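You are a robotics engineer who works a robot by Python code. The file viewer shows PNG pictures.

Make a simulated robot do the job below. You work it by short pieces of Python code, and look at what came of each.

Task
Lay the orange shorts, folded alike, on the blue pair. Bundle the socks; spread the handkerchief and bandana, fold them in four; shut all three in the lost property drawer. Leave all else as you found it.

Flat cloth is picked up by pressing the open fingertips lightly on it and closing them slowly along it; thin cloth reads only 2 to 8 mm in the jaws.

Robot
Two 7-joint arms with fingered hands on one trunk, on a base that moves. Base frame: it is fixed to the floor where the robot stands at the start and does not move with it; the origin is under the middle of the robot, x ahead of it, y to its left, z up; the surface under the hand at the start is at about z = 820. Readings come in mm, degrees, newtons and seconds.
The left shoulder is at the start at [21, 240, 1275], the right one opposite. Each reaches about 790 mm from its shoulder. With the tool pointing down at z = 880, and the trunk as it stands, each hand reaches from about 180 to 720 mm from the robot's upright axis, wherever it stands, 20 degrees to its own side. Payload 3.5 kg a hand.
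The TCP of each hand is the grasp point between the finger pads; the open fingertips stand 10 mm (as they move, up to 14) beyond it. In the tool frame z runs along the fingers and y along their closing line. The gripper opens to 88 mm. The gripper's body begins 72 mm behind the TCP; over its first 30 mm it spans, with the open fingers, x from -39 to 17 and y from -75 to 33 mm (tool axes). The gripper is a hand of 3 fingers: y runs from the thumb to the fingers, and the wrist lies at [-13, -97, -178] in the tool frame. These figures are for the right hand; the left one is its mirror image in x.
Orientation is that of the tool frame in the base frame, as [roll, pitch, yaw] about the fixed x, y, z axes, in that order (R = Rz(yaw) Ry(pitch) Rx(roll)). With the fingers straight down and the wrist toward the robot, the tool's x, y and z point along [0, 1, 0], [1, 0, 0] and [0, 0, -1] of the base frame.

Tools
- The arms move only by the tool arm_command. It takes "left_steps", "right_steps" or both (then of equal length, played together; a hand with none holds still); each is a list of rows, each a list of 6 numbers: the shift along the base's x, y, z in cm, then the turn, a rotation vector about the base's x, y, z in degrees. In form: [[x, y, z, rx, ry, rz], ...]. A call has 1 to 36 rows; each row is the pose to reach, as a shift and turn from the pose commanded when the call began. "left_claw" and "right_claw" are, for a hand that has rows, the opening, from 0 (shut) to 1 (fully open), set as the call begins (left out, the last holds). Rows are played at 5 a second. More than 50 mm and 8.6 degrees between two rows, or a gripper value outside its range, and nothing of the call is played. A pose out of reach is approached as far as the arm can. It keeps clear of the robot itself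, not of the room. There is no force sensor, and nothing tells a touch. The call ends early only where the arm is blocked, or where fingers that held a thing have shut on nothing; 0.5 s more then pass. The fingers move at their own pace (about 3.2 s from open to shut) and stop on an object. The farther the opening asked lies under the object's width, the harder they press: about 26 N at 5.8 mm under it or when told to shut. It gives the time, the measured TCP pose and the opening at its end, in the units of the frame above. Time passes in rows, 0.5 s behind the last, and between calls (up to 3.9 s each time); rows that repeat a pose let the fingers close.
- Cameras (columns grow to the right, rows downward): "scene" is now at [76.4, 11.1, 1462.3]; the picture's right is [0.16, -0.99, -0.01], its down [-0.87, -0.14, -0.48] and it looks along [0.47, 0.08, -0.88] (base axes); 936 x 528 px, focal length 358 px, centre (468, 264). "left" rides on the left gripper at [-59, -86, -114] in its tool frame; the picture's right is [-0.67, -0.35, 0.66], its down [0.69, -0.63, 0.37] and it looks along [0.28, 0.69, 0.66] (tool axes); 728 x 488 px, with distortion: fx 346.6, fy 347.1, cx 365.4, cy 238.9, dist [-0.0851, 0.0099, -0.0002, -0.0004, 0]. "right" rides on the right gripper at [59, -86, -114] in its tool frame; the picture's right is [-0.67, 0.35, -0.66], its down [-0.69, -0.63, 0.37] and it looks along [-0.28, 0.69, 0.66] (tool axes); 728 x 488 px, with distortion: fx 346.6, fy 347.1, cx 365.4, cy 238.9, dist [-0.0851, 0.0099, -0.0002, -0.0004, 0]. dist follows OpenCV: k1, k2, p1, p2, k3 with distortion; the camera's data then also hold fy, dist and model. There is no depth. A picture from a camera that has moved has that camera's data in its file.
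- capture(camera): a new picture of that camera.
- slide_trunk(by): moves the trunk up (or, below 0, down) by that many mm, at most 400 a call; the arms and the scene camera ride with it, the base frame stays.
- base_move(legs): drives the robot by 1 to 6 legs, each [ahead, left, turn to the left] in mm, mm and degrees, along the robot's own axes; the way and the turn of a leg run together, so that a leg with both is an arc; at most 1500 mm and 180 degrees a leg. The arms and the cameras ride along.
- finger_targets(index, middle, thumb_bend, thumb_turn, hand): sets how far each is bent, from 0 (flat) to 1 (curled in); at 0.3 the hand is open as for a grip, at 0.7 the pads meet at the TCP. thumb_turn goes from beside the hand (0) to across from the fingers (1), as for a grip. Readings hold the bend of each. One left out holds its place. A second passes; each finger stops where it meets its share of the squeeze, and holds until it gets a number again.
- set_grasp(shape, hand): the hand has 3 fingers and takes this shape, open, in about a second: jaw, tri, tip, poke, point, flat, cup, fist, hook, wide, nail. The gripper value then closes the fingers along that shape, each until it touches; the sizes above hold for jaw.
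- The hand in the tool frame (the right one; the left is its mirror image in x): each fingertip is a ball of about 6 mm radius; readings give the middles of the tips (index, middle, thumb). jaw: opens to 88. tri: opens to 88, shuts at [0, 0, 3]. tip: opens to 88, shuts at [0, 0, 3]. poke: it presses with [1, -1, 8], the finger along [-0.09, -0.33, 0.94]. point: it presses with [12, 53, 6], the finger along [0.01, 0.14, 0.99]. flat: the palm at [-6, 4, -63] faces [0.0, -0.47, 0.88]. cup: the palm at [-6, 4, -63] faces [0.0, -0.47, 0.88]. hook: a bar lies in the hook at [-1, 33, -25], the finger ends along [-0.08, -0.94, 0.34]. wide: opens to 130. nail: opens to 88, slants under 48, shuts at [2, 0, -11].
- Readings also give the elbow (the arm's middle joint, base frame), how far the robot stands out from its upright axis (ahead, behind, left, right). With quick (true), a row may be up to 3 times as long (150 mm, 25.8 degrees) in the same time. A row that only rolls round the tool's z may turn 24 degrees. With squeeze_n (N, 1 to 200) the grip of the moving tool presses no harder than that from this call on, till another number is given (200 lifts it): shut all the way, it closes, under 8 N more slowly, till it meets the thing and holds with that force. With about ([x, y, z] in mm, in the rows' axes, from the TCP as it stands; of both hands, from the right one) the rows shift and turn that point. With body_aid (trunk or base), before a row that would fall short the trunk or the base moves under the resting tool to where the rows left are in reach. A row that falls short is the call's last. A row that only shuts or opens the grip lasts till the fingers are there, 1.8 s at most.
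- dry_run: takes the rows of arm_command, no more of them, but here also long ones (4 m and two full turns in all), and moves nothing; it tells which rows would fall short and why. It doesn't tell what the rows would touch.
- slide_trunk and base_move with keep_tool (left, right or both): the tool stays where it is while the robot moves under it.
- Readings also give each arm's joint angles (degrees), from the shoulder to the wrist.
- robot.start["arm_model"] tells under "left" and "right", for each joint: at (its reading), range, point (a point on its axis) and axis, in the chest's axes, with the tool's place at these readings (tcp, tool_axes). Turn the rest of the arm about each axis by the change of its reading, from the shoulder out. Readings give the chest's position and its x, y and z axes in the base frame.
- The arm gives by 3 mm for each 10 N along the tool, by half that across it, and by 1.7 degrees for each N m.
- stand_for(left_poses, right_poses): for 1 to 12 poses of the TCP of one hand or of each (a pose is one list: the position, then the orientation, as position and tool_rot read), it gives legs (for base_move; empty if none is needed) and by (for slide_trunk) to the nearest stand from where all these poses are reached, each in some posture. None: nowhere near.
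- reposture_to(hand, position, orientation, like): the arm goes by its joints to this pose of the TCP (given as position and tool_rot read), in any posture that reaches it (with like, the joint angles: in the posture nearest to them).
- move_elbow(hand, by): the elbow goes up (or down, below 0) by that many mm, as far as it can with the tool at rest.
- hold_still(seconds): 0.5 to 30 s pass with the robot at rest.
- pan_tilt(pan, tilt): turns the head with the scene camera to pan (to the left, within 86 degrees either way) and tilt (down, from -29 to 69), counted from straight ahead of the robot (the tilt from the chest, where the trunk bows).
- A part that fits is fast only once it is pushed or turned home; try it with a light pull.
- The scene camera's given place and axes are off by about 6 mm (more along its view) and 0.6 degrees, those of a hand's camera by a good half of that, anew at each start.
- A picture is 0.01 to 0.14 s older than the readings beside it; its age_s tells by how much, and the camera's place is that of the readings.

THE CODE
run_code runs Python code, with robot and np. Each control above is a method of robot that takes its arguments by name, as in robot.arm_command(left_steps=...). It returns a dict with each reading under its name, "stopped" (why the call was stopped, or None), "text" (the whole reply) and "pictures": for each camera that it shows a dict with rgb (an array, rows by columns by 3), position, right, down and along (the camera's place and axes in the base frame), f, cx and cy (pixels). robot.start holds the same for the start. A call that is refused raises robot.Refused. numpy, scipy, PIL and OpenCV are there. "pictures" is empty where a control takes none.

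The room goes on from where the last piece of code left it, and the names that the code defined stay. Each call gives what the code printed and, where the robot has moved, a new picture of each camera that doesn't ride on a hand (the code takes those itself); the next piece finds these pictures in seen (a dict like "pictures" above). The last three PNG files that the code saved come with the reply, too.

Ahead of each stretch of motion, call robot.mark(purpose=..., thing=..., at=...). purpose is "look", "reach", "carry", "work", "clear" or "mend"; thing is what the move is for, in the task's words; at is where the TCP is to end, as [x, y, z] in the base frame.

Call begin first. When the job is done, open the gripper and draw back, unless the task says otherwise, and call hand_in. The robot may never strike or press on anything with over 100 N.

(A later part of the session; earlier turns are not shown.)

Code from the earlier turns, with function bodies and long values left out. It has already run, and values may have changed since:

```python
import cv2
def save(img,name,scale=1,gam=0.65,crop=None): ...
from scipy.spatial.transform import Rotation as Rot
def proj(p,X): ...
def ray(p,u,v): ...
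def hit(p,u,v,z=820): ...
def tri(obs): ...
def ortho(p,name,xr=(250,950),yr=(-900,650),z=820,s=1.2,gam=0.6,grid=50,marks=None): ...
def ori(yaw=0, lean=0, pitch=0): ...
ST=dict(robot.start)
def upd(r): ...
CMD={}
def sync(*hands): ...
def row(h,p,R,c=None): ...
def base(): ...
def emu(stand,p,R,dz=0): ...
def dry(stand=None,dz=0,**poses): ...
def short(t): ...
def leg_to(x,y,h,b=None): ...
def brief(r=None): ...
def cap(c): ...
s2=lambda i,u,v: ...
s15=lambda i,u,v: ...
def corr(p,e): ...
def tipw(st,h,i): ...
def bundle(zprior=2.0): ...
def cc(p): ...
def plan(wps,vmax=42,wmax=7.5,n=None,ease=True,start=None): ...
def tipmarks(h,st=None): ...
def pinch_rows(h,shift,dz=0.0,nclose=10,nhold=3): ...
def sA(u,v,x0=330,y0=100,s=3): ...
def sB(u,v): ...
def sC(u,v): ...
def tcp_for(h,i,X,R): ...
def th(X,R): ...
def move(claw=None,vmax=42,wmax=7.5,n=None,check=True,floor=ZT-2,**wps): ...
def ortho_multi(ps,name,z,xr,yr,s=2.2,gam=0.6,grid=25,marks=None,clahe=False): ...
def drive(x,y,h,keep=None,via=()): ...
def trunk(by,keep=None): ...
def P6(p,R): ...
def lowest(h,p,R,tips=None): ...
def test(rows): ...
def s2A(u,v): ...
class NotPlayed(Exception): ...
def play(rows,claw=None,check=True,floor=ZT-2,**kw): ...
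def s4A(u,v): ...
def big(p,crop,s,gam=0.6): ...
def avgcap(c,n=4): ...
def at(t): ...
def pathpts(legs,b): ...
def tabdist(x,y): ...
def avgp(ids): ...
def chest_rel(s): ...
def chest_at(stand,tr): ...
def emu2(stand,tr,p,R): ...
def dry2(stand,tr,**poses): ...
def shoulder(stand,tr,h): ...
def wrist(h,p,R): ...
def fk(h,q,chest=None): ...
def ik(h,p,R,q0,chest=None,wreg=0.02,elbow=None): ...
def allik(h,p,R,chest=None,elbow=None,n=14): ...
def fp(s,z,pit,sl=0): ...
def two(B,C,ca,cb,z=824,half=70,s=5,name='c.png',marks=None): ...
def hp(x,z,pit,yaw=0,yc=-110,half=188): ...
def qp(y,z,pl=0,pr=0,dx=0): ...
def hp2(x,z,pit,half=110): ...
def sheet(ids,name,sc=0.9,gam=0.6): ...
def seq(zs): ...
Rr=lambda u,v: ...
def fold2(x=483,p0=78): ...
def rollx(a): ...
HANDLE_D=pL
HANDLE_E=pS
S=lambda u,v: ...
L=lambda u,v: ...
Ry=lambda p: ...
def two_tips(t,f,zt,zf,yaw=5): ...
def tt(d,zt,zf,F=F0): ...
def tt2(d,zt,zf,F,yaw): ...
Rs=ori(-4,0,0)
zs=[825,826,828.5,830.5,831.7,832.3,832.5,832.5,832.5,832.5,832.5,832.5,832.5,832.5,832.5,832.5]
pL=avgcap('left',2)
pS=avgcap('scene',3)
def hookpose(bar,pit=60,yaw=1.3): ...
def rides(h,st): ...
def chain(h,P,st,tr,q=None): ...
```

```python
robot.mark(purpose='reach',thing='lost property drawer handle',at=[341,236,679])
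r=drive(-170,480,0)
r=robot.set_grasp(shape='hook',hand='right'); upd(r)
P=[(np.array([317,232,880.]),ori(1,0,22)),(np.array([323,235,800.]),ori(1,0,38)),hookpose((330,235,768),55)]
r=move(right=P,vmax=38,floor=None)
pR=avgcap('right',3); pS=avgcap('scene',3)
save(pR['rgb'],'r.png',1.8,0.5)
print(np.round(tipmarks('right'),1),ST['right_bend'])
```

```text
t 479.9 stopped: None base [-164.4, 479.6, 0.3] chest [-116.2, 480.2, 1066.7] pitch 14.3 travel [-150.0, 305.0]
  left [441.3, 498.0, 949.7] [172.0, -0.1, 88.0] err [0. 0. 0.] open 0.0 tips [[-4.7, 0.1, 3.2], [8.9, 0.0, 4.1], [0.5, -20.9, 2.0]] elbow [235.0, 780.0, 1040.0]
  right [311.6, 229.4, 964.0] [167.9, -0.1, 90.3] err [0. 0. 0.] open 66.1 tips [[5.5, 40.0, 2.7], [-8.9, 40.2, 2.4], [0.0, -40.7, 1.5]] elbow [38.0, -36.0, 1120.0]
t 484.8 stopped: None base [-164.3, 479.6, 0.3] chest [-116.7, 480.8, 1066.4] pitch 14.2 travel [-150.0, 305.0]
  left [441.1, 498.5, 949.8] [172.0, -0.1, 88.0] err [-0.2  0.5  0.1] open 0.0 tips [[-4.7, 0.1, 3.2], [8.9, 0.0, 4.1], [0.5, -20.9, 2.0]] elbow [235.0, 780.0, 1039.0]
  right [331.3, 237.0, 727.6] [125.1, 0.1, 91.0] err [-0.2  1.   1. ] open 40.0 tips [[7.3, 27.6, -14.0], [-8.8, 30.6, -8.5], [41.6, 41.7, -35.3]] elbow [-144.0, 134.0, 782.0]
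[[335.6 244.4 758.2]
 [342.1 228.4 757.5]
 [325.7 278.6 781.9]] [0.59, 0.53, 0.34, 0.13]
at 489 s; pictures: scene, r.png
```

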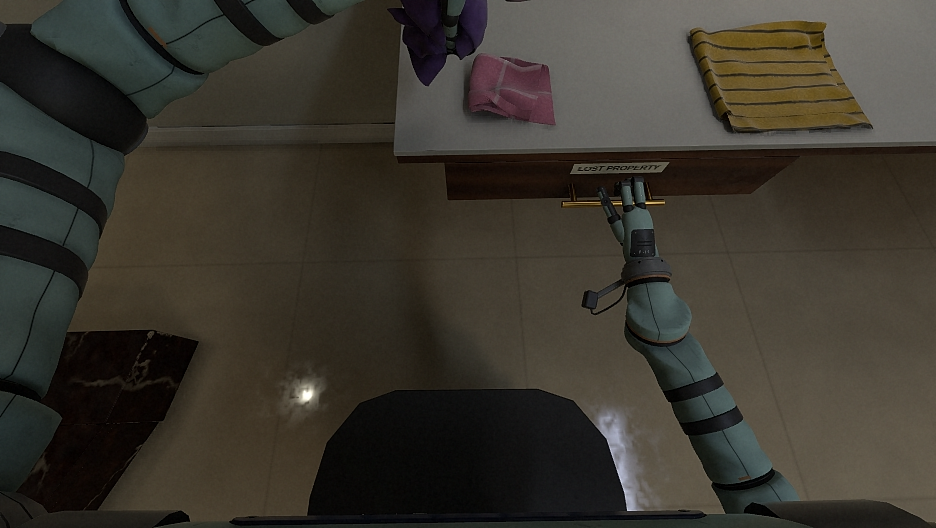

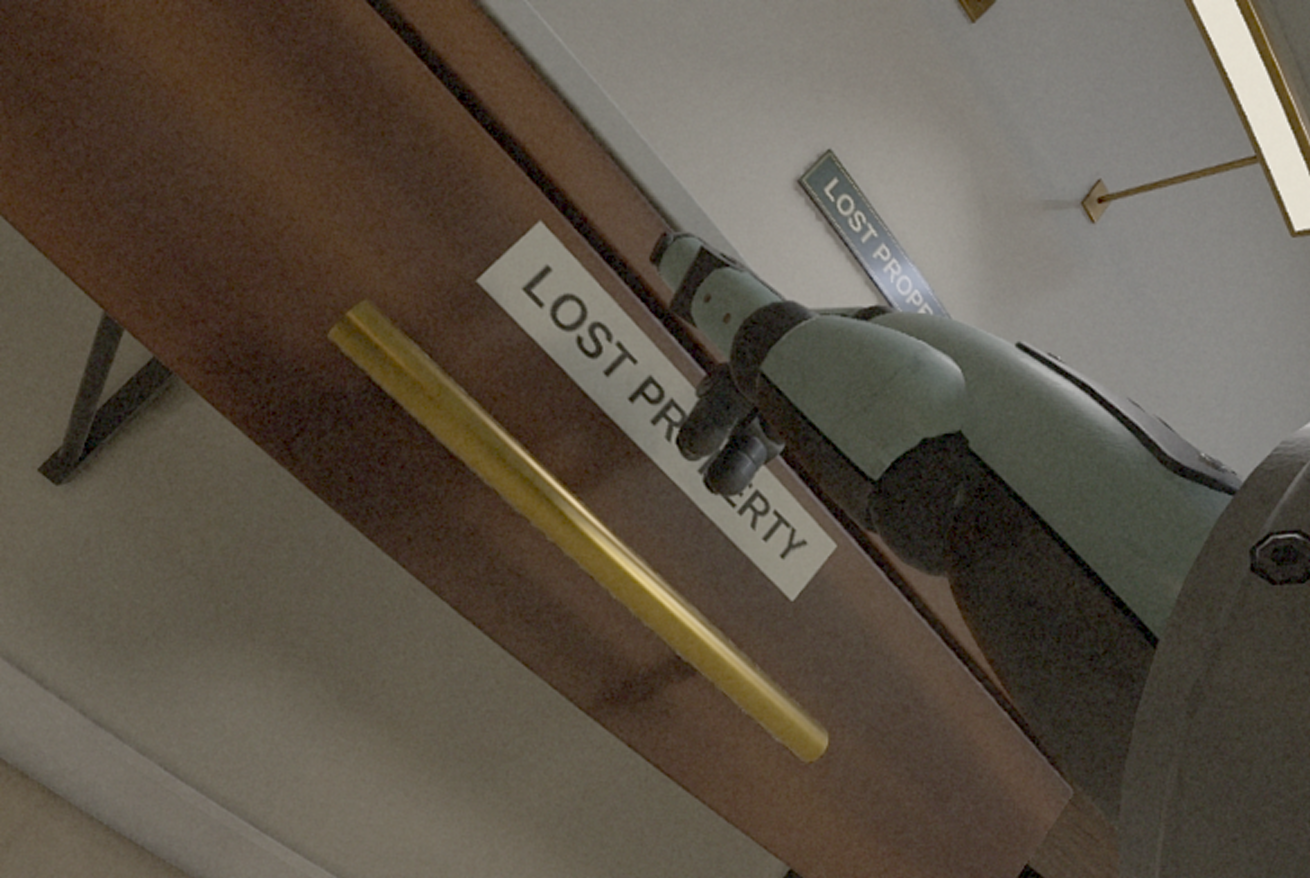

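```python
brief(); print(ST['right_bend'], np.round(tipmarks('right'),1))
R_=lambda u,v:(cc(pR),u/1.8-0.22,v/1.8-0.22)
S0=lambda u,v:(cc(HANDLE_E),515+u/8-0.44,245+v/8-0.44)
L0=lambda u,v:(cc(HANDLE_D),440+u/5-0.4,v/5-0.4)
for nm,o in dict(hl=[R_(347,318),L0(942,585),S0(150,440)],hr=[R_(818,750),L0(105,78),S0(1052,415)],lab_tl=[R_(541,221),S0(240,137)],lab_bl=[R_(476,280),S0(207,193)],lab_br=[R_(793,601),S0(1028,172)],lab_tr=[R_(837,545),S0(1095,110)]).items():
    X,res=tri(o); print(nm,np.round(X,1),np.round(np.abs(res).max(),1))
save(pS['rgb'],'s.png',3.4,0.5,crop=(390,130,830,240))
```

```text
t 484.8 stopped: None base [-164.3, 479.6, 0.3] chest [-116.7, 480.8, 1066.4] pitch 14.2 travel [-150.0, 305.0]
  left [441.1, 498.5, 949.8] [172.0, -0.1, 88.0] err [-0.2  0.5  0.1] open 0.0 tips [[-4.7, 0.1, 3.2], [8.9, 0.0, 4.1], [0.5, -20.9, 2.0]] elbow [235.0, 780.0, 1039.0]
  right [331.3, 237.0, 727.6] [125.1, 0.1, 91.0] err [-0.2  1.   1. ] open 40.0 tips [[7.3, 27.6, -14.0], [-8.8, 30.6, -8.5], [41.6, 41.7, -35.3]] elbow [-144.0, 134.0, 782.0]
[0.59, 0.53, 0.34, 0.13] [[335.6 244.4 758.2]
 [342.1 228.4 757.5]
 [325.7 278.6 781.9]]
hl [337.5 320.4 721. ] 1.3
hr [341.1 148.9 720. ] 2.2
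lab_tl [375.3 310.7 778.7] 0.3
lab_bl [375.1 311.3 752.6] 0.7
lab_br [377.9 161.5 752.7] 0.4
lab_tr [379.1 161.3 778.7] 0.2
at 489 s; pictures: s.png
```

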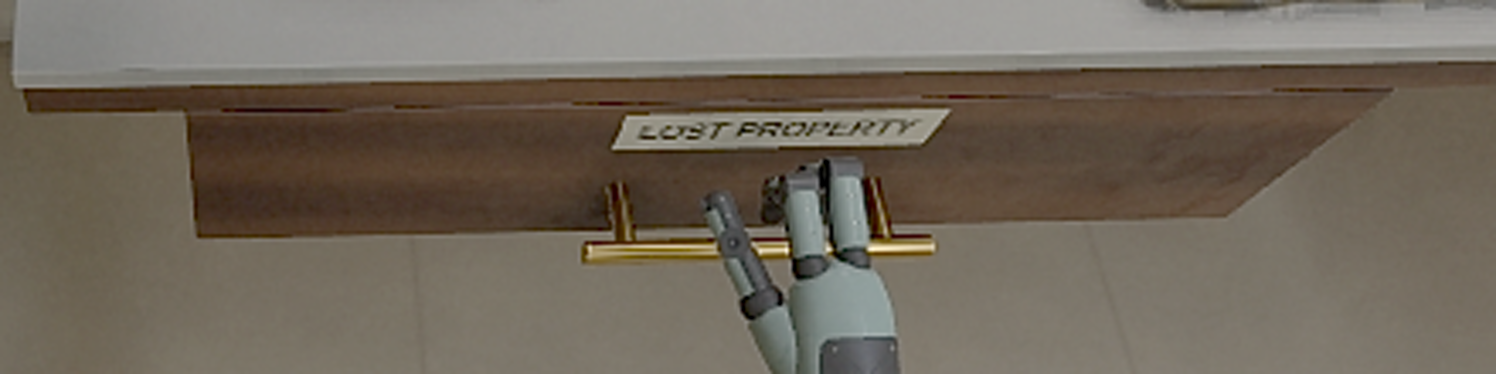

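```python
print([np.round(hit(cc(pS),390+843/3.4,130+158/3.4,z)) for z in (770,780,790)])
P=[hookpose(b,55) for b in [(341,233,757),(347.5,233,744),(348,233,730),(346,233,722),(341,233,720),(336,233,720),(328,232.8,720),(318,232.6,720),(308,232.4,720)]]
robot.mark(purpose='work',thing='lost property drawer, pull open',at=[55,228,679])
r=play(dict(right=P),floor=None)
pR=avgcap('right',3); pS=avgcap('scene',3)
save(pR['rgb'],'r.png',1.8,0.5); save(pS['rgb'],'s.png',3.4,0.5,crop=(390,130,830,240))
print(np.round(tipmarks('right'),1),ST['right_bend'])
```

```text
[array([357., 211., 770.]), array([349., 217., 780.]), array([342., 223., 790.])]
t 491.8 stopped: None base [-164.7, 479.6, 0.3] chest [-117.8, 480.6, 1066.5] pitch 14.2 travel [-150.0, 305.0]
  left [440.3, 498.1, 950.1] [172.0, -0.1, 88.0] err [-1.   0.1  0.4] open 0.0 tips [[-4.7, 0.1, 3.2], [8.9, 0.0, 4.1], [0.5, -20.9, 2.0]] elbow [235.0, 780.0, 1039.0]
  right [308.2, 234.4, 679.9] [125.2, 0.1, 91.3] err [-1.3  1.   1.3] open 37.7 tips [[8.0, 23.5, -16.6], [-8.5, 30.5, -9.2], [39.3, 42.0, -35.6]] elbow [-151.0, 119.0, 789.9]
[[308.  242.4 708.7]
 [318.5 226.2 710.1]
 [302.4 273.7 734.7]] [0.68, 0.53, 0.74, 0.13]
at 496 s; pictures: scene, r.png, s.png
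```

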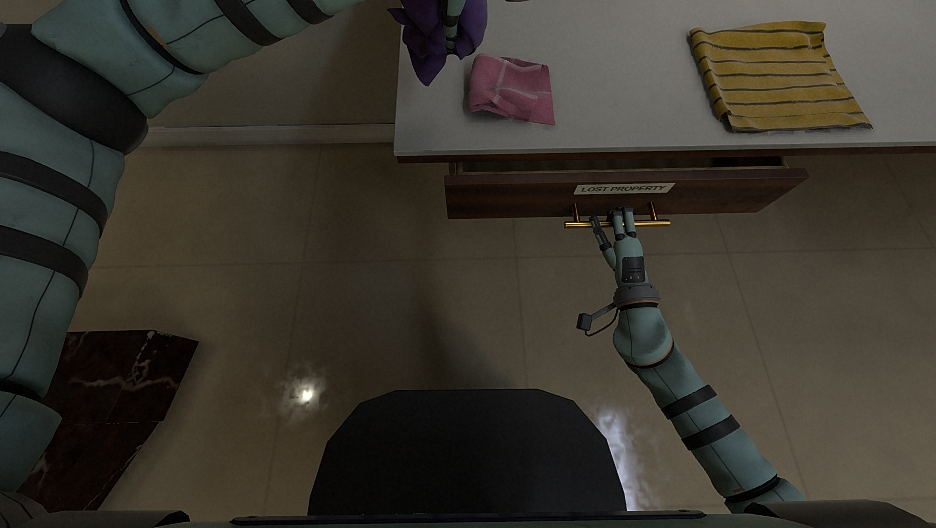

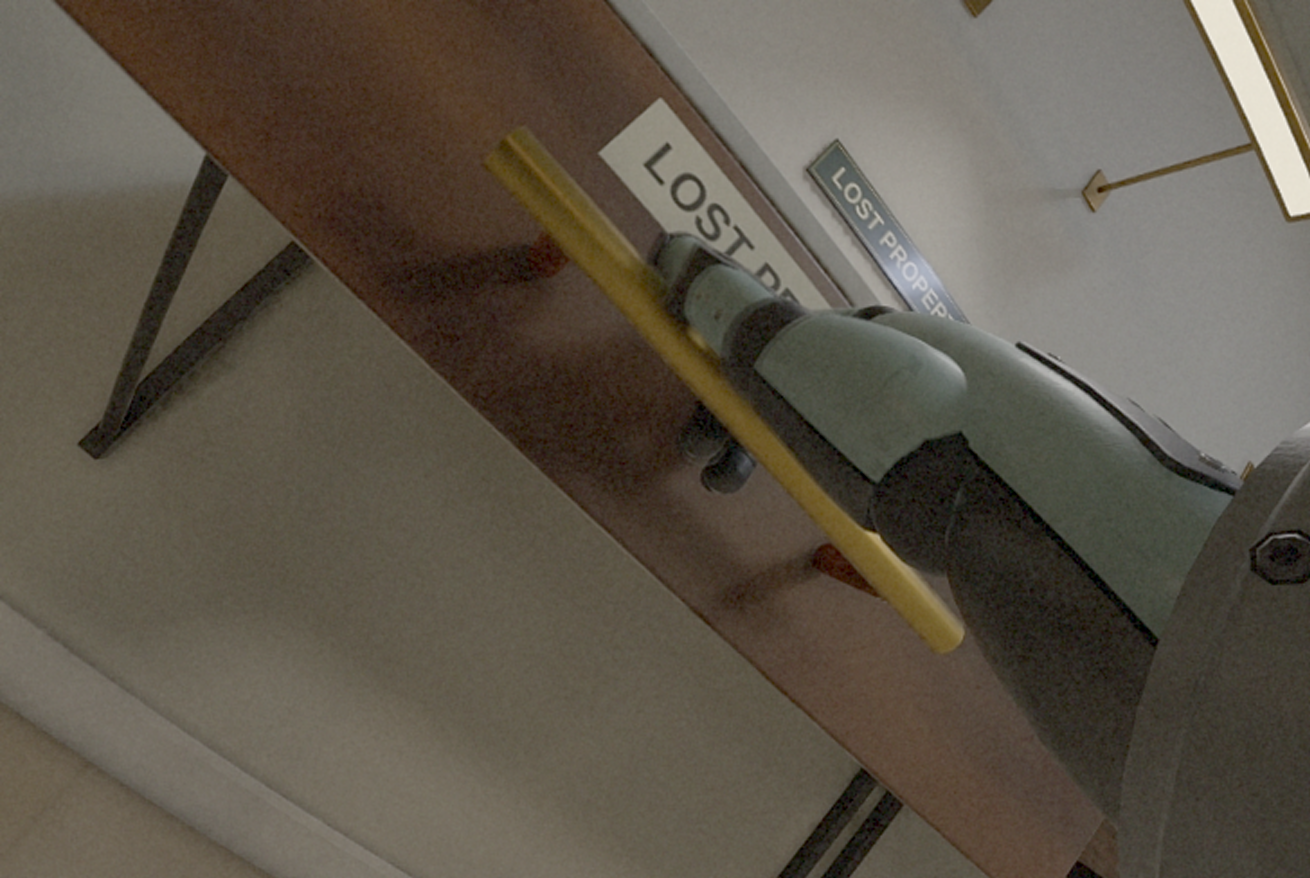

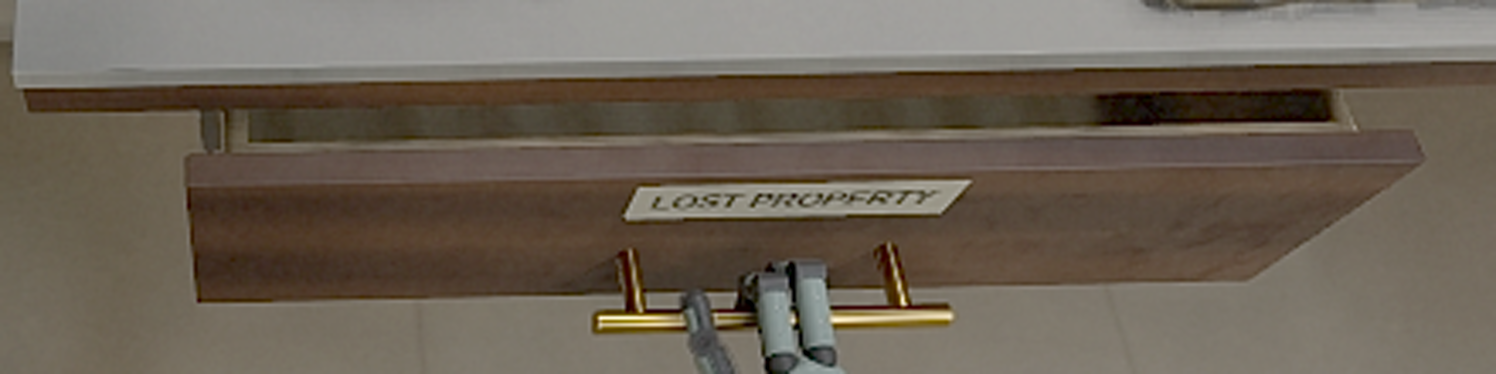

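```python
def barp(x,dz=0): return hookpose((x,233-(339.3-x)*0.02-0.6,719.3+dz),55)
r=move(right=[barp(112)],vmax=24,floor=None)
pS=avgcap('scene',3); pR=cap('right')
save(pS['rgb'],'s.png',2.6,0.5,crop=(380,100,936,440))
print(np.round(tipmarks('right'),1),ST['right_bend'])
```

```text
t 502.7 stopped: None base [-164.3, 479.6, 0.3] chest [-117.6, 480.7, 1066.9] pitch 14.2 travel [-150.0, 305.0]
  left [441.0, 498.5, 949.9] [172.0, -0.1, 88.0] err [-0.3  0.5  0.2] open 0.0 tips [[-4.7, 0.1, 3.2], [8.9, 0.0, 4.1], [0.5, -20.9, 2.0]] elbow [235.0, 780.0, 1039.0]
  right [113.0, 229.7, 679.2] [125.2, 0.0, 91.4] err [-0.5  0.8  1.3] open 39.6 tips [[7.1, 27.3, -14.3], [-8.5, 30.5, -9.2], [41.5, 40.3, -35.6]] elbow [-275.0, 86.0, 883.0]
[[116.9 236.9 709.8]
 [123.3 221.4 709.4]
 [106.1 271.  732.7]] [0.6, 0.53, 0.76, 0.13]
at 505 s; pictures: scene, s.png
```

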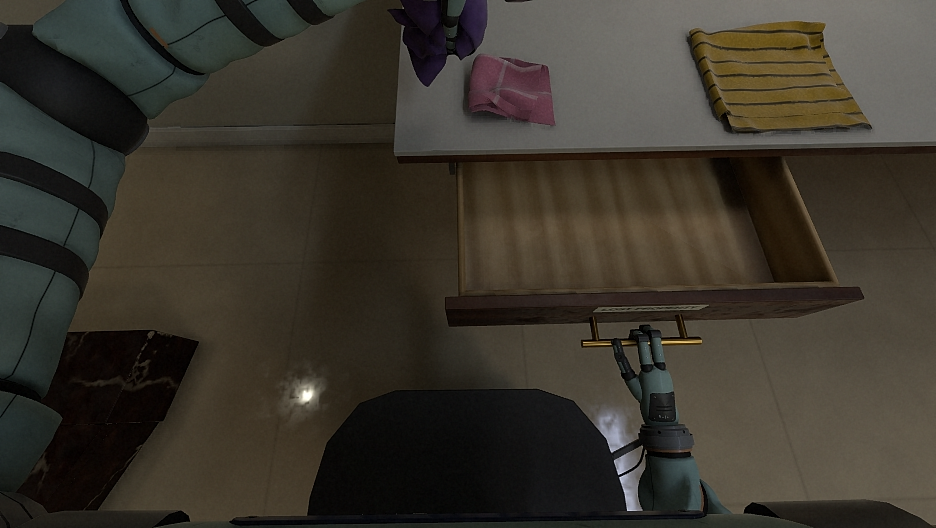

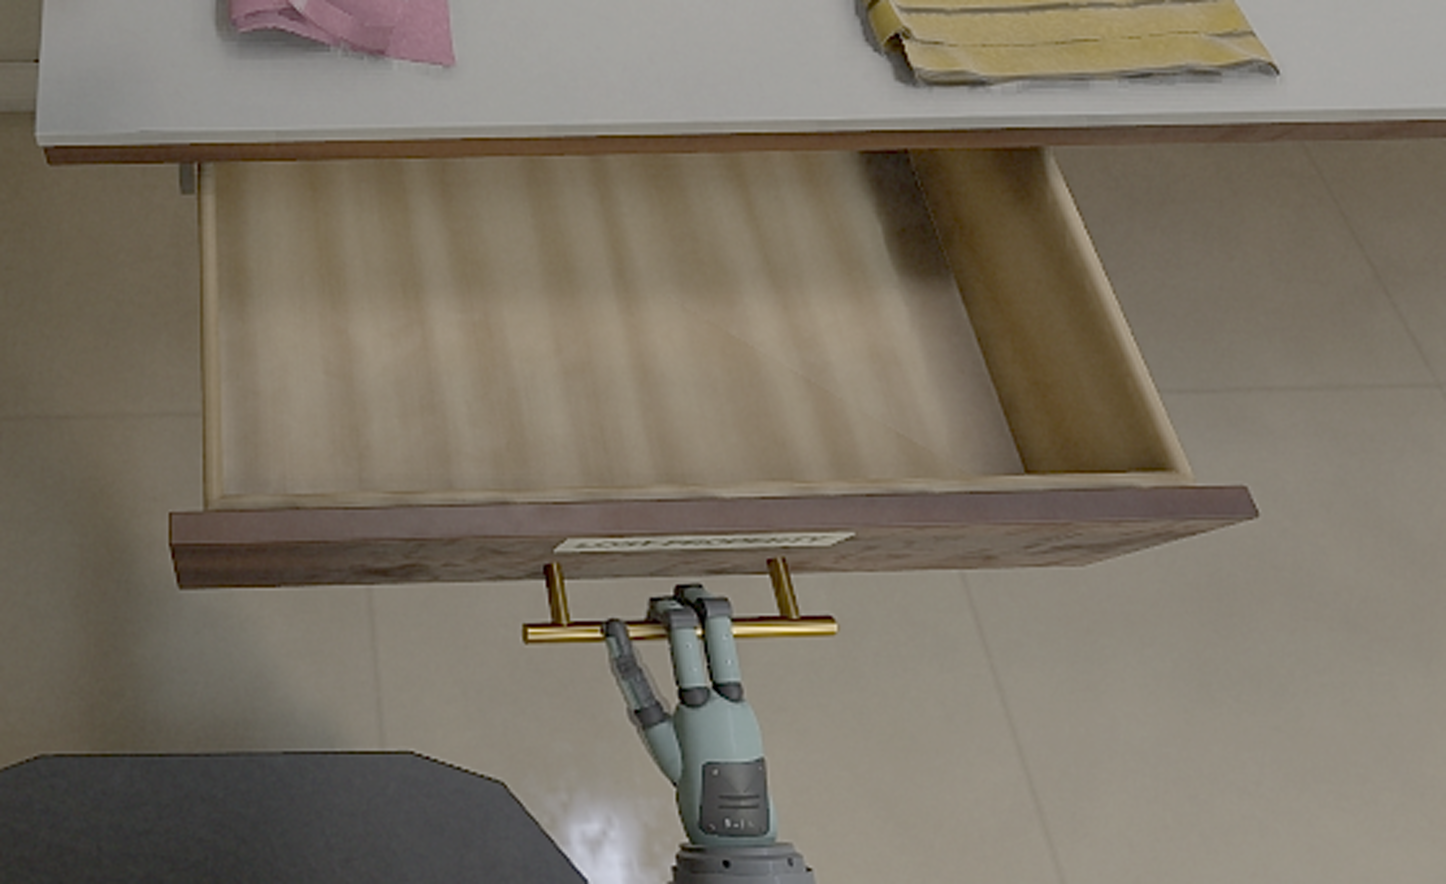

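```python
C=cc(pS); U=lambda u,v:(380+u/2.6-0.31,100+v/2.6-0.31)
def ray(u,v):
    a=hit(C,*U(u,v),900); b=hit(C,*U(u,v),600); return a,b
def at(u,v,axis,val):
    a,b=ray(u,v); t=(val-a[axis])/(b[axis]-a[axis]); return a+t*(b-a)
for z in (765,775,785):
    print(z,'L in',np.round(at(220,497,2,z)),np.round(at(215,165,2,z)),'R in',np.round(at(1170,470,2,z)),np.round(at(1040,148,2,z)),'panel top',np.round(at(170,513,2,z)),np.round(at(171,545,2,z)),np.round(at(1258,516,2,z)),np.round(at(1246,486,2,z)))
for z in (650,660,670,680):
    print(z,'floor line',np.round(at(1025,472,2,z)),np.round(at(910,152,2,z)),'panel bottom',np.round(at(179,589,2,z)),np.round(at(1088,565,2,z)))
print('bar',np.round(at(526,633,2,720.5)),np.round(at(836,625,2,720.5)),'label',np.round(at(567,539,2,778.7)),np.round(at(855,532,2,778.7)))
print('apron bottom',np.round(at(600,156,0,376)))
```

```text
Traceback (most recent call last):
  File "code189", line 8, in <module>
    print(z,'L in',np.round(at(220,497,2,z)),np.round(at(215,165,2,z)),'R in',np.round(at(1170,470,2,z)),np.round(at(1040,148,2,z)),'panel top',np.round(at(170,513,2,z)),np.round(at(171,545,2,z)),np.round(at(1258,516,2,z)),np.round(at(1246,486,2,z)))
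                            ~~^^^^^^^^^^^^^
  File "code189", line 6, in at
    a,b=ray(u,v); t=(val-a[axis])/(b[axis]-a[axis]); return a+t*(b-a)
        ~~~^^^^^
  File "code189", line 4, in ray
    a=hit(C,*U(u,v),900); b=hit(C,*U(u,v),600); return a,b
  File "code2", line 18, in hit
    d=ray(p,u,v); return p['position']+d*(z-p['position'][2])/d[2]
TypeError: ray() takes 2 positional arguments but 3 were given
at 505 s; pictures: none, as the robot has not moved
```

```python
import linecache
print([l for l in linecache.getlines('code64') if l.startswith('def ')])
def ray(p,u,v):
    x=(u-p['cx'])/p['f']; y=(v-p['cy'])/p.get('fy',p['f'])
    if 'dist' in p:
        x,y=cv2.undistortPoints(np.array([[[x,y]]],float),np.eye(3),np.array(p['dist'],float))[0,0]
    d=p['along']+x*p['right']+y*p['down']; return d/np.linalg.norm(d)
def onp(u,v,axis,val):
    d=ray(C,*U(u,v)); return np.round(C['position']+d*(val-C['position'][axis])/d[axis])
print(C['position'])
for z in (765,775,785):
    print(z,'L in',onp(220,497,2,z),onp(215,165,2,z),'R in',onp(1170,470,2,z),onp(1040,148,2,z),'panel top',onp(170,513,2,z),onp(171,545,2,z),onp(1258,516,2,z),onp(1246,486,2,z))
for z in (650,660,670,680):
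    print(z,'floor line',onp(1025,472,2,z),onp(910,152,2,z),'panel bottom',onp(179,589,2,z),onp(1088,565,2,z))
print('bar',onp(526,633,2,720.5),onp(836,625,2,720.5),'label',onp(567,539,2,778.7),onp(855,532,2,778.7))
print('apron bottom',onp(600,156,0,376))
```

```text
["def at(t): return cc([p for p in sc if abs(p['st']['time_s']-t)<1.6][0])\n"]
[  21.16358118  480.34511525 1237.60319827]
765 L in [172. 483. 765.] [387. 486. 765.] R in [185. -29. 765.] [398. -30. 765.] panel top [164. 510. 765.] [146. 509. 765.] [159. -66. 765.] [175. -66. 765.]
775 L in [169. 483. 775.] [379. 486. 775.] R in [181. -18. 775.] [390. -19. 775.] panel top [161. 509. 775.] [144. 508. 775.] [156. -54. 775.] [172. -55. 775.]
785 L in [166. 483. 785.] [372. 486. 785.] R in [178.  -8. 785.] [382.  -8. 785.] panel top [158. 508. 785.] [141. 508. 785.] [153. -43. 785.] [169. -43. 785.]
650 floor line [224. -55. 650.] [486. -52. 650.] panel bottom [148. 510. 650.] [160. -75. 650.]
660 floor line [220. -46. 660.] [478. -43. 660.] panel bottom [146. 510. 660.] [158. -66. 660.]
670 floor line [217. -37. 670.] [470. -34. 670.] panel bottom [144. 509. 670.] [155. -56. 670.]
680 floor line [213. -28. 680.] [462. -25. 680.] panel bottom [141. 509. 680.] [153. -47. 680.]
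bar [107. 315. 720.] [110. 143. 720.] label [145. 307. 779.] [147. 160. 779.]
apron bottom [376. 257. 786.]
at 505 s; pictures: none, as the robot has not moved
```

```python
def barx(p):
    a=p['rgb'].astype(float); C=cc(p)
    xs=np.arange(0,360,0.5); sc_=[]
    for x in xs:
        uv=proj(C,np.array([[x-(y-232)*0.02,y-(339-x)*0.02,720.5] for y in (153,158,163,308,313,317)])).astype(np.float32)
        c=cv2.remap(p['rgb'],uv[None,:,0],uv[None,:,1],cv2.INTER_LINEAR)[0].astype(float)
        sc_.append((c[:,0]-c[:,2]).mean())
    sc_=np.convolve(sc_,np.ones(20)/20,'same'); return xs[np.argmax(sc_)],round(sc_.max(),1)
print('before',barx(pS))
r=move(right=[barp(84)],vmax=10,floor=None)
pS=avgcap('scene',2); print('bar',barx(pS),np.round(tipmarks('right'),1))
if barx(pS)[0]<88 and ST['right_position'][0]-CMD['right'][0][0]<2:
    r=move(right=[barp(58)],vmax=9,floor=None)
    pS=avgcap('scene',2); print('bar',barx(pS),np.round(tipmarks('right'),1))
save(pS['rgb'],'s.png',2.6,0.5,crop=(380,100,936,440))
```

```text
before (np.float64(107.5), np.float64(56.1))
t 511.7 stopped: None base [-164.3, 479.6, 0.3] chest [-117.5, 480.7, 1066.8] pitch 14.2 travel [-150.0, 305.0]
  left [441.1, 498.5, 949.8] [172.0, -0.1, 88.0] err [-0.2  0.5  0.1] open 0.0 tips [[-4.7, 0.1, 3.2], [8.9, 0.0, 4.1], [0.5, -20.9, 2.0]] elbow [235.0, 780.0, 1039.0]
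  right [86.1, 229.3, 679.1] [125.1, 0.1, 91.3] err [0.6 1.  1.2] open 39.9 tips [[7.0, 27.5, -14.0], [-8.5, 30.5, -9.2], [40.9, 41.3, -34.8]] elbow [-287.0, 84.0, 896.0]
bar (np.float64(81.0), np.float64(57.5)) [[ 90.3 236.5 709.6]
 [ 96.3 221.1 709.4]
 [ 80.4 270.2 732.8]]
t 515.1 stopped: None base [-164.3, 479.6, 0.3] chest [-117.3, 480.4, 1066.1] pitch 14.2 travel [-150.0, 305.0]
  left [441.1, 498.2, 950.0] [172.0, -0.1, 88.0] err [-0.2  0.2  0.3] open 0.0 tips [[-4.7, 0.1, 3.2], [8.9, 0.0, 4.1], [0.5, -20.9, 2.0]] elbow [235.0, 780.0, 1038.0]
  right [60.2, 228.3, 679.1] [125.1, 0.0, 91.3] err [0.7 0.5 1.2] open 39.9 tips [[6.5, 27.5, -12.9], [-8.5, 30.5, -9.2], [41.9, 40.8, -35.0]] elbow [-299.0, 86.0, 909.0]
bar (np.float64(55.0), np.float64(53.8)) [[ 65.3 234.9 709. ]
 [ 70.4 220.  709.3]
 [ 54.1 270.1 732.6]]
at 517 s; pictures: scene, s.png
```

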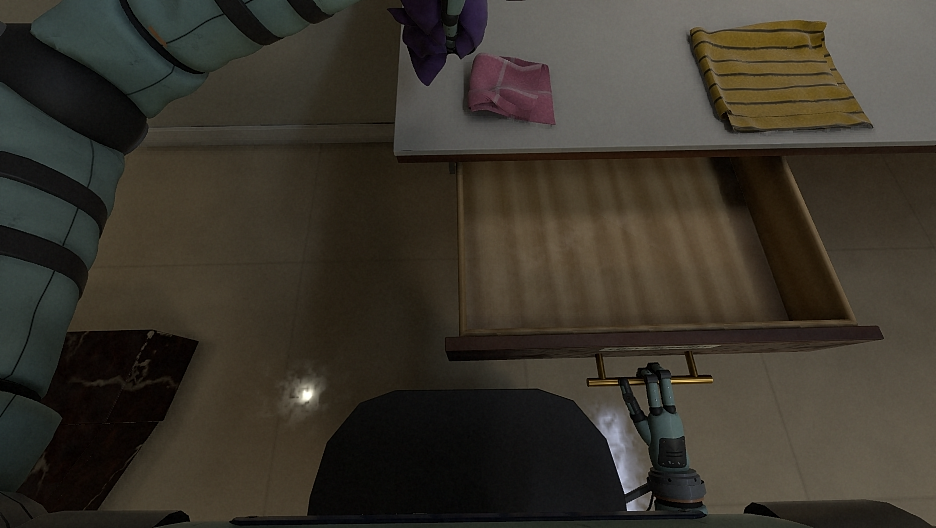

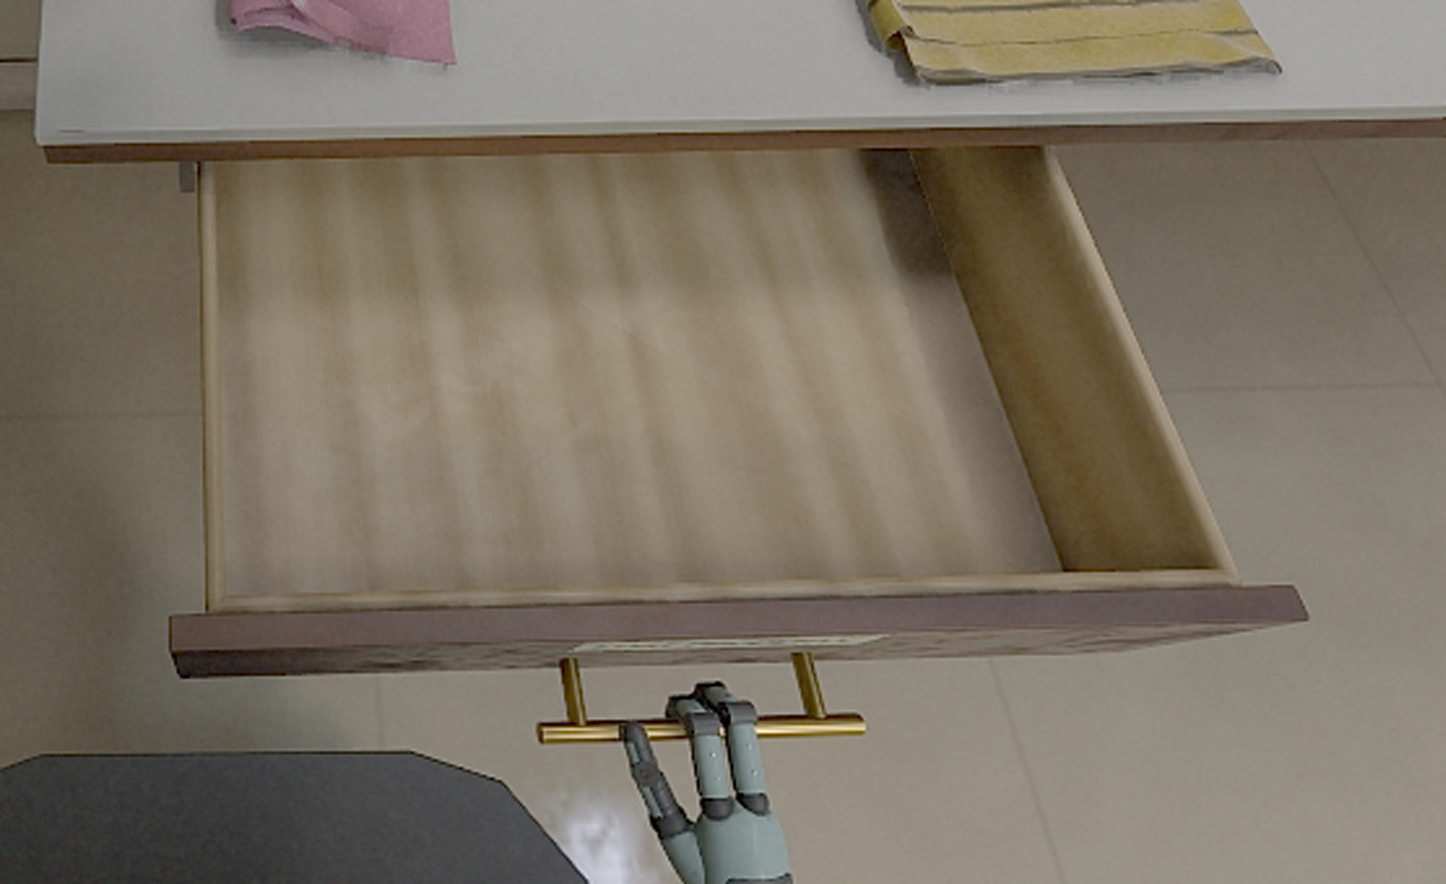

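```python
robot.mark(purpose='clear',thing='lost property drawer handle',at=[390,70,935])
un=[barp(62,1),barp(64,10),barp(64.5,24),barp(64,45)]
wr=[(np.array([66,205,775.]),ori(1,0,53)),(np.array([115,110,835.]),ori(1,0,44)),(np.array([250,55,900.]),ori(0,0,26)),(np.array([390,70,935.]),ori(0,0,8))]
a=plan(dict(right=wr),vmax=40,start=dict(right=un[-1]))['right']
n=len(un)+len(a)
wl=[(np.array([360,455,935.]),ori(-1,0,6)),(np.array([282,412,880.]),ori(0,0,3)),(np.array([268,405,805.]),ori(1,0,2))]
b=plan(dict(left=wl),vmax=30,n=n)['left']
print(n,len(b)); chain('right',wr,base(),-200); chain('left',wl,base(),-200)
robot.mark(purpose='carry',thing='sock bundle into the lost property drawer',at=[265,405,705])
r=play(dict(left=b,right=un+a),floor=None)
r=robot.set_grasp(shape='jaw',hand='right'); upd(r); brief()
pL=avgcap('left',3); pS=avgcap('scene',3); pR=avgcap('right',3)
save(pL['rgb'],'l.png',1.8,0.5); save(pR['rgb'],'r.png',1.8,0.5)
```

```text
18 18
    [ 66. 205. 775.] [ -53.   46.  -22.  136. -109.  -54.  153.] 0.0 elbow [-316.   59.  984.] wrist [-134.  189.  805.]
    [115. 110. 835.] [-66.  59.  13. 144. -85. -39. 152.] 2.7 elbow [-289.   13. 1071.] wrist [-78.  94. 896.]
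    [250.  55. 900.] [-66.  83.  55. 136.  20. -28.  89.] 0.1 elbow [-167.  -46. 1125.] wrist [  85.   42. 1017.]
    [390.  70. 935.] [-59. 116.  65. 104.  88. -42.  52.] 0.0 elbow [   4.  -29. 1165.] wrist [ 269.   57. 1098.]
    [360. 455. 935.] [  95.   32.  -63.  109.   88. -124.  130.] 0.0 elbow [ 243.  753. 1055.] wrist [ 245.  470. 1102.]
    [282. 412. 880.] [  98.   23.  -74.  113.   94. -130.  152.] 0.0 elbow [ 245.  704. 1051.] wrist [ 176.  425. 1053.]
    [268. 405. 805.] [  90.   18.  -81.  110.   83. -126.  153.] 0.0 elbow [ 236.  693. 1001.] wrist [165. 416. 980.]
NOT PLAYED: right hand would fall short: row 10, 11, 12, 13, 14, 15, 16, 17, 18 (row 10: joint 1, 4 at its end (1 is at the shoulder); short by 37.0 mm and 4.0 degrees; another posture of the arm reaches the last pose; with body_aid the robot looks for a place from which the rows are in reach)
left fingertips at the last pose, as now bent (base frame): [[268.0, 400.0, 802.0], [268.0, 414.0, 801.0], [247.0, 405.0, 801.0]]
right fingertips at the last pose, as now bent (base frame): [[415.0, 78.0, 954.0], [419.0, 63.0, 949.0], [425.0, 113.0, 976.0]]
Traceback (most recent call last):
  File "code193", line 11, in <module>
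    r=play(dict(left=b,right=un+a),floor=None)
  File "code61", line 6, in play
    if r is None: raise NotPlayed()
                  ^^^^^^^^^^^^^^^^^
NotPlayed
at 517 s; pictures: scene
```

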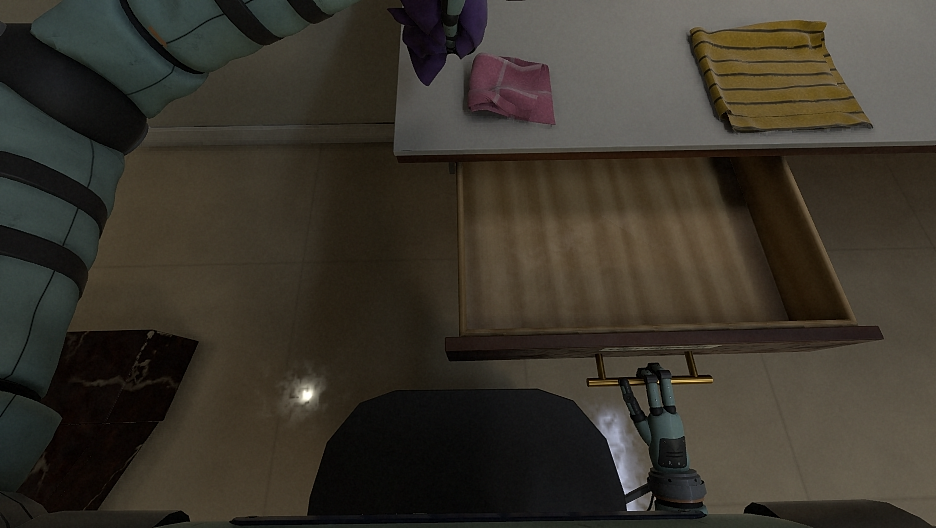

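```python
print(ST['right_joint angles'])
cands={
 'A':[((62,150,765),57),((90,40,815),57),((220,10,835),55),((330,40,880),35),((390,70,935),10)],
 'B':[((62,180,770),58),((100,90,822),62),((230,80,825),62),((340,80,860),42),((390,70,935),10)],
 'C':[((60,120,750),57),((70,-40,790),57),((200,-90,830),52),((320,-20,880),32),((390,60,935),10)],
}
for k,c in cands.items():
    wr=[(np.array(p,float),ori(0,0,pt)) for p,pt in c]
    a=plan(dict(right=wr),vmax=40,start=dict(right=un[-1]))['right']
    print(k,len(a),min(int(np.linalg.norm(wrist('right',p,R)-shoulder(base(),-200,'right'))) for p,R in a),dry(right=un+a))
```

```text
[-39.4, 37.2, -31.9, 114.6, -116.0, -63.3, 162.2]
A 18 301 right hand would fall short: row 9, 10, 11, 12, 13 (row 9: joint 7 at its end (1 is at the shoulder); short by 20.0 mm and 1.0 degrees; another posture of the arm reaches the last pose
B 19 287 right hand would fall short: row 10 (row 10: joint 7 at its end (1 is at the shoulder); short by 9.0 mm and 2.0 degrees; another posture of the arm reaches the last pose
C 21 319 right hand would fall short: row 9, 10, 11, 12, 13, 14, 15, 16, 17, 18 (row 9: joint 7 at its end (1 is at the shoulder); short by 29.0 mm and 1.0 degrees; another posture of the arm reaches the last pose
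at 523 s; pictures: scene
```

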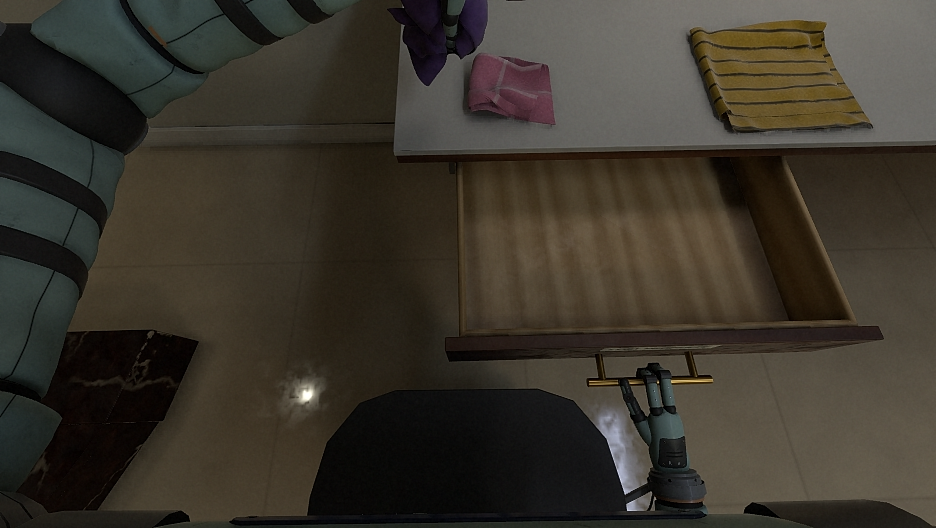

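```python
DOPEN=284.
def boxes(op=None):
    op=DOPEN if op is None else op   # in a frame turned 1.15 deg about (339,235)
    f=377-op
    return dict(panel=([f,-43,683],[f+18,509,785]),fwall=([f+18,-28,683],[f+29,496,776]),lwall=([f+18,486,683],[f+500,496,776]),rwall=([f+18,-26,683],[f+500,-15,776]),
      bar=([f-44,149,714],[f-31,321,727]),floor=([f+18,-26,680],[f+500,496,ZF]),top=([371.5,-800,786],[1100,588,821]))
ZF=690.
def handsph(h,tips=True):
    s=1 if h=='right' else -1
    P=[((s*59,-86,-114),24),((-s*13,-97,-178),58),((-s*11,-40,-105),40),((-s*11,-60,-135),40),((s*25,-70,-108),14),((-s*10,-55,-87),22),((-s*11,12,-87),22),((0,-30,-60),18),((-s*4,40,-52),18),((-s*4,25,-70),18)]
    return np.array([p for p,r in P],float),np.array([r for p,r in P],float)
def clear(h,rows,skip=(),op=None):
    P,rad=handsph(h); P=np.vstack([P,np.array(ST[h+'_fingertips'])]); rad=np.r_[rad,6,6,6]
    Ri=Rot.from_euler('z',-1.15,degrees=True); o=np.array([339,235,0.]); out={}
    for i,(p,R) in enumerate(rows):
        W=Ri.apply(R.apply(P)+p-o)+o
        for k,(lo,hi) in boxes(op).items():
            if k in skip: continue
            d=np.linalg.norm(np.maximum(0,np.maximum(np.array(lo)-W,W-np.array(hi))),axis=1)-rad; j=d.argmin()
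            if k not in out or d[j]<out[k][0]: out[k]=(round(d[j]),i+1,int(j))
    return {k:v for k,v in out.items() if v[0]<40}
for yw in (-10,-20):
  for ln in (0,-15,15):
    c=[((58,185,770),55,0.5),((95,100,822),52,1),((225,75,850),48,1),((335,70,890),32,0.6),((390,70,935),10,0)]
    wr=[(np.array(p,float),ori(yw*k,ln*k,pt)) for p,pt,k in c]
    a=plan(dict(right=wr),vmax=40,start=dict(right=un[-1]))['right']
    print(yw,ln,len(a),min(int(np.linalg.norm(wrist('right',p,R)-shoulder(base(),-200,'right'))) for p,R in a),clear('right',a),dry(right=un+a)[:120])
```

```text
-10 0 16 229 {'panel': (14, 1, 11), 'fwall': (32, 1, 11), 'bar': (28, 1, 10)} every row is in reach
-10 -15 16 263 {'panel': (14, 1, 11), 'fwall': (32, 1, 11), 'bar': (28, 1, 10)} right hand would fall short: row 9, 10 (row 9: joint 7 at its end (1 is at the shoulder); short by 31.0 mm and 2.0 degre
-10 15 16 208 {'panel': (15, 1, 11), 'fwall': (33, 1, 11), 'bar': (28, 1, 10)} right hand would fall short: row 9, 10, 11, 12, 13, 14, 15, 16, 17, 18, 19, 20 (row 9: joint 4 at its end (1 is at the s
-20 0 16 212 {'panel': (15, 1, 11), 'fwall': (33, 1, 11), 'bar': (29, 1, 10)} right hand would fall short: row 9, 10, 11, 12, 13, 14, 15, 16, 17, 18, 19, 20 (row 9: joint 4 at its end (1 is at the s
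-20 -15 16 240 {'panel': (14, 1, 11), 'fwall': (32, 1, 11), 'bar': (29, 1, 10)} every row is in reach
-20 15 18 200 {'panel': (14, 1, 11), 'fwall': (32, 1, 11), 'bar': (25, 1, 10)} right hand would fall short: row 10, 11, 12, 13, 14, 15, 16, 17, 18, 19, 20, 21, 22 (row 10: joint 4 at its end (1 is at
at 530 s; pictures: scene
```

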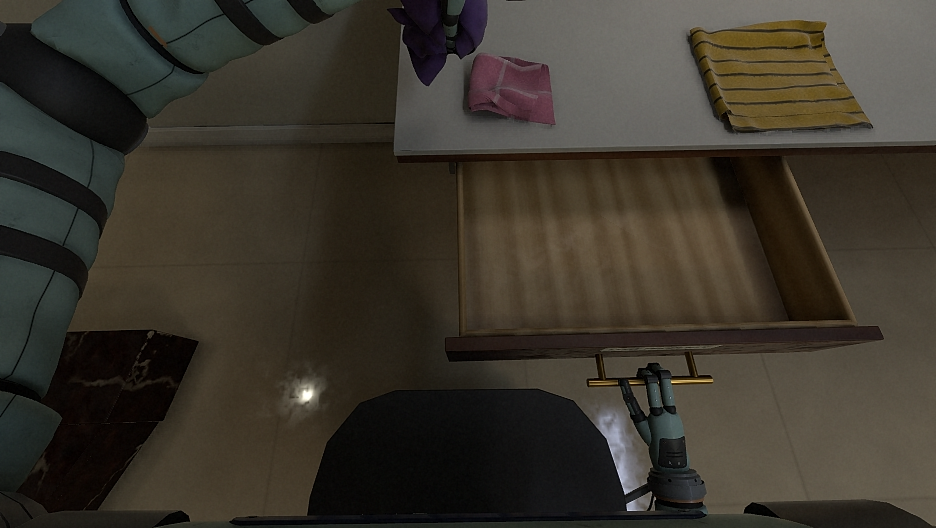

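```python
c=[((58,178,770),55,0.5),((95,80,822),52,1),((225,55,850),48,1),((335,60,890),32,0.6),((390,70,935),10,0)]
wr=[(np.array(p,float),ori(-17*k,-9*k,pt)) for p,pt,k in c]
a=plan(dict(right=wr),vmax=40,start=dict(right=un[-1]))['right']
b=plan(dict(left=wl),vmax=30,n=len(un)+len(a))['left']
print(clear('right',un+a),clear('left',b))
robot.mark(purpose='carry',thing='sock bundle into the lost property drawer',at=[265,405,705])
r=play(dict(left=b,right=un+a),floor=None)
r=robot.set_grasp(shape='jaw',hand='right'); upd(r); brief(); print(ST['right_joint angles'])
pL=avgcap('left',3); pS=avgcap('scene',3); pR=avgcap('right',3)
save(pL['rgb'],'l.png',1.8,0.5); save(pR['rgb'],'r.png',1.8,0.5); print(barx(pS))
```

```text
{'panel': (11, 3, 11), 'fwall': (29, 3, 11), 'bar': (-3, 1, 8), 'floor': (36, 1, 11)} {}
t 535.8 stopped: None base [-164.3, 479.6, 0.3] chest [-116.5, 479.5, 1066.3] pitch 14.3 travel [-150.0, 305.0]
  left [267.7, 404.7, 805.2] [177.8, -0.2, 90.9] err [-0.3 -0.3  0.2] open 0.0 tips [[-4.7, 0.1, 3.2], [8.9, 0.0, 4.1], [0.5, -20.9, 2.0]] elbow [232.0, 695.0, 992.0]
  right [389.5, 70.5, 935.1] [170.1, 0.2, 90.1] err [-0.5  0.5  0.1] open 39.9 tips [[7.1, 28.1, -14.1], [-8.5, 30.5, -9.2], [41.9, 40.8, -35.0]] elbow [-4.0, -27.0, 1171.0]
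t 536.7 stopped: None base [-164.3, 479.6, 0.3] chest [-116.5, 479.5, 1066.3] pitch 14.3 travel [-150.0, 305.0]
  left [267.8, 404.7, 805.2] [177.8, -0.2, 90.9] err [-0.2 -0.3  0.2] open 0.0 tips [[-4.7, 0.1, 3.2], [8.9, 0.0, 4.1], [0.5, -20.9, 2.0]] elbow [232.0, 695.0, 992.0]
  right [389.5, 70.5, 935.1] [170.1, 0.2, 90.1] err [-0.5  0.5  0.1] open 81.1 tips [[5.3, 47.6, 3.3], [-8.9, 48.8, 3.1], [6.3, -45.9, 2.4]] elbow [-4.0, -27.0, 1171.0]
[-39.6, 116.1, 45.0, 106.7, 84.8, -38.5, 55.3]
(np.float64(53.5), np.float64(54.6))
at 542 s; pictures: scene, l.png, r.png
```

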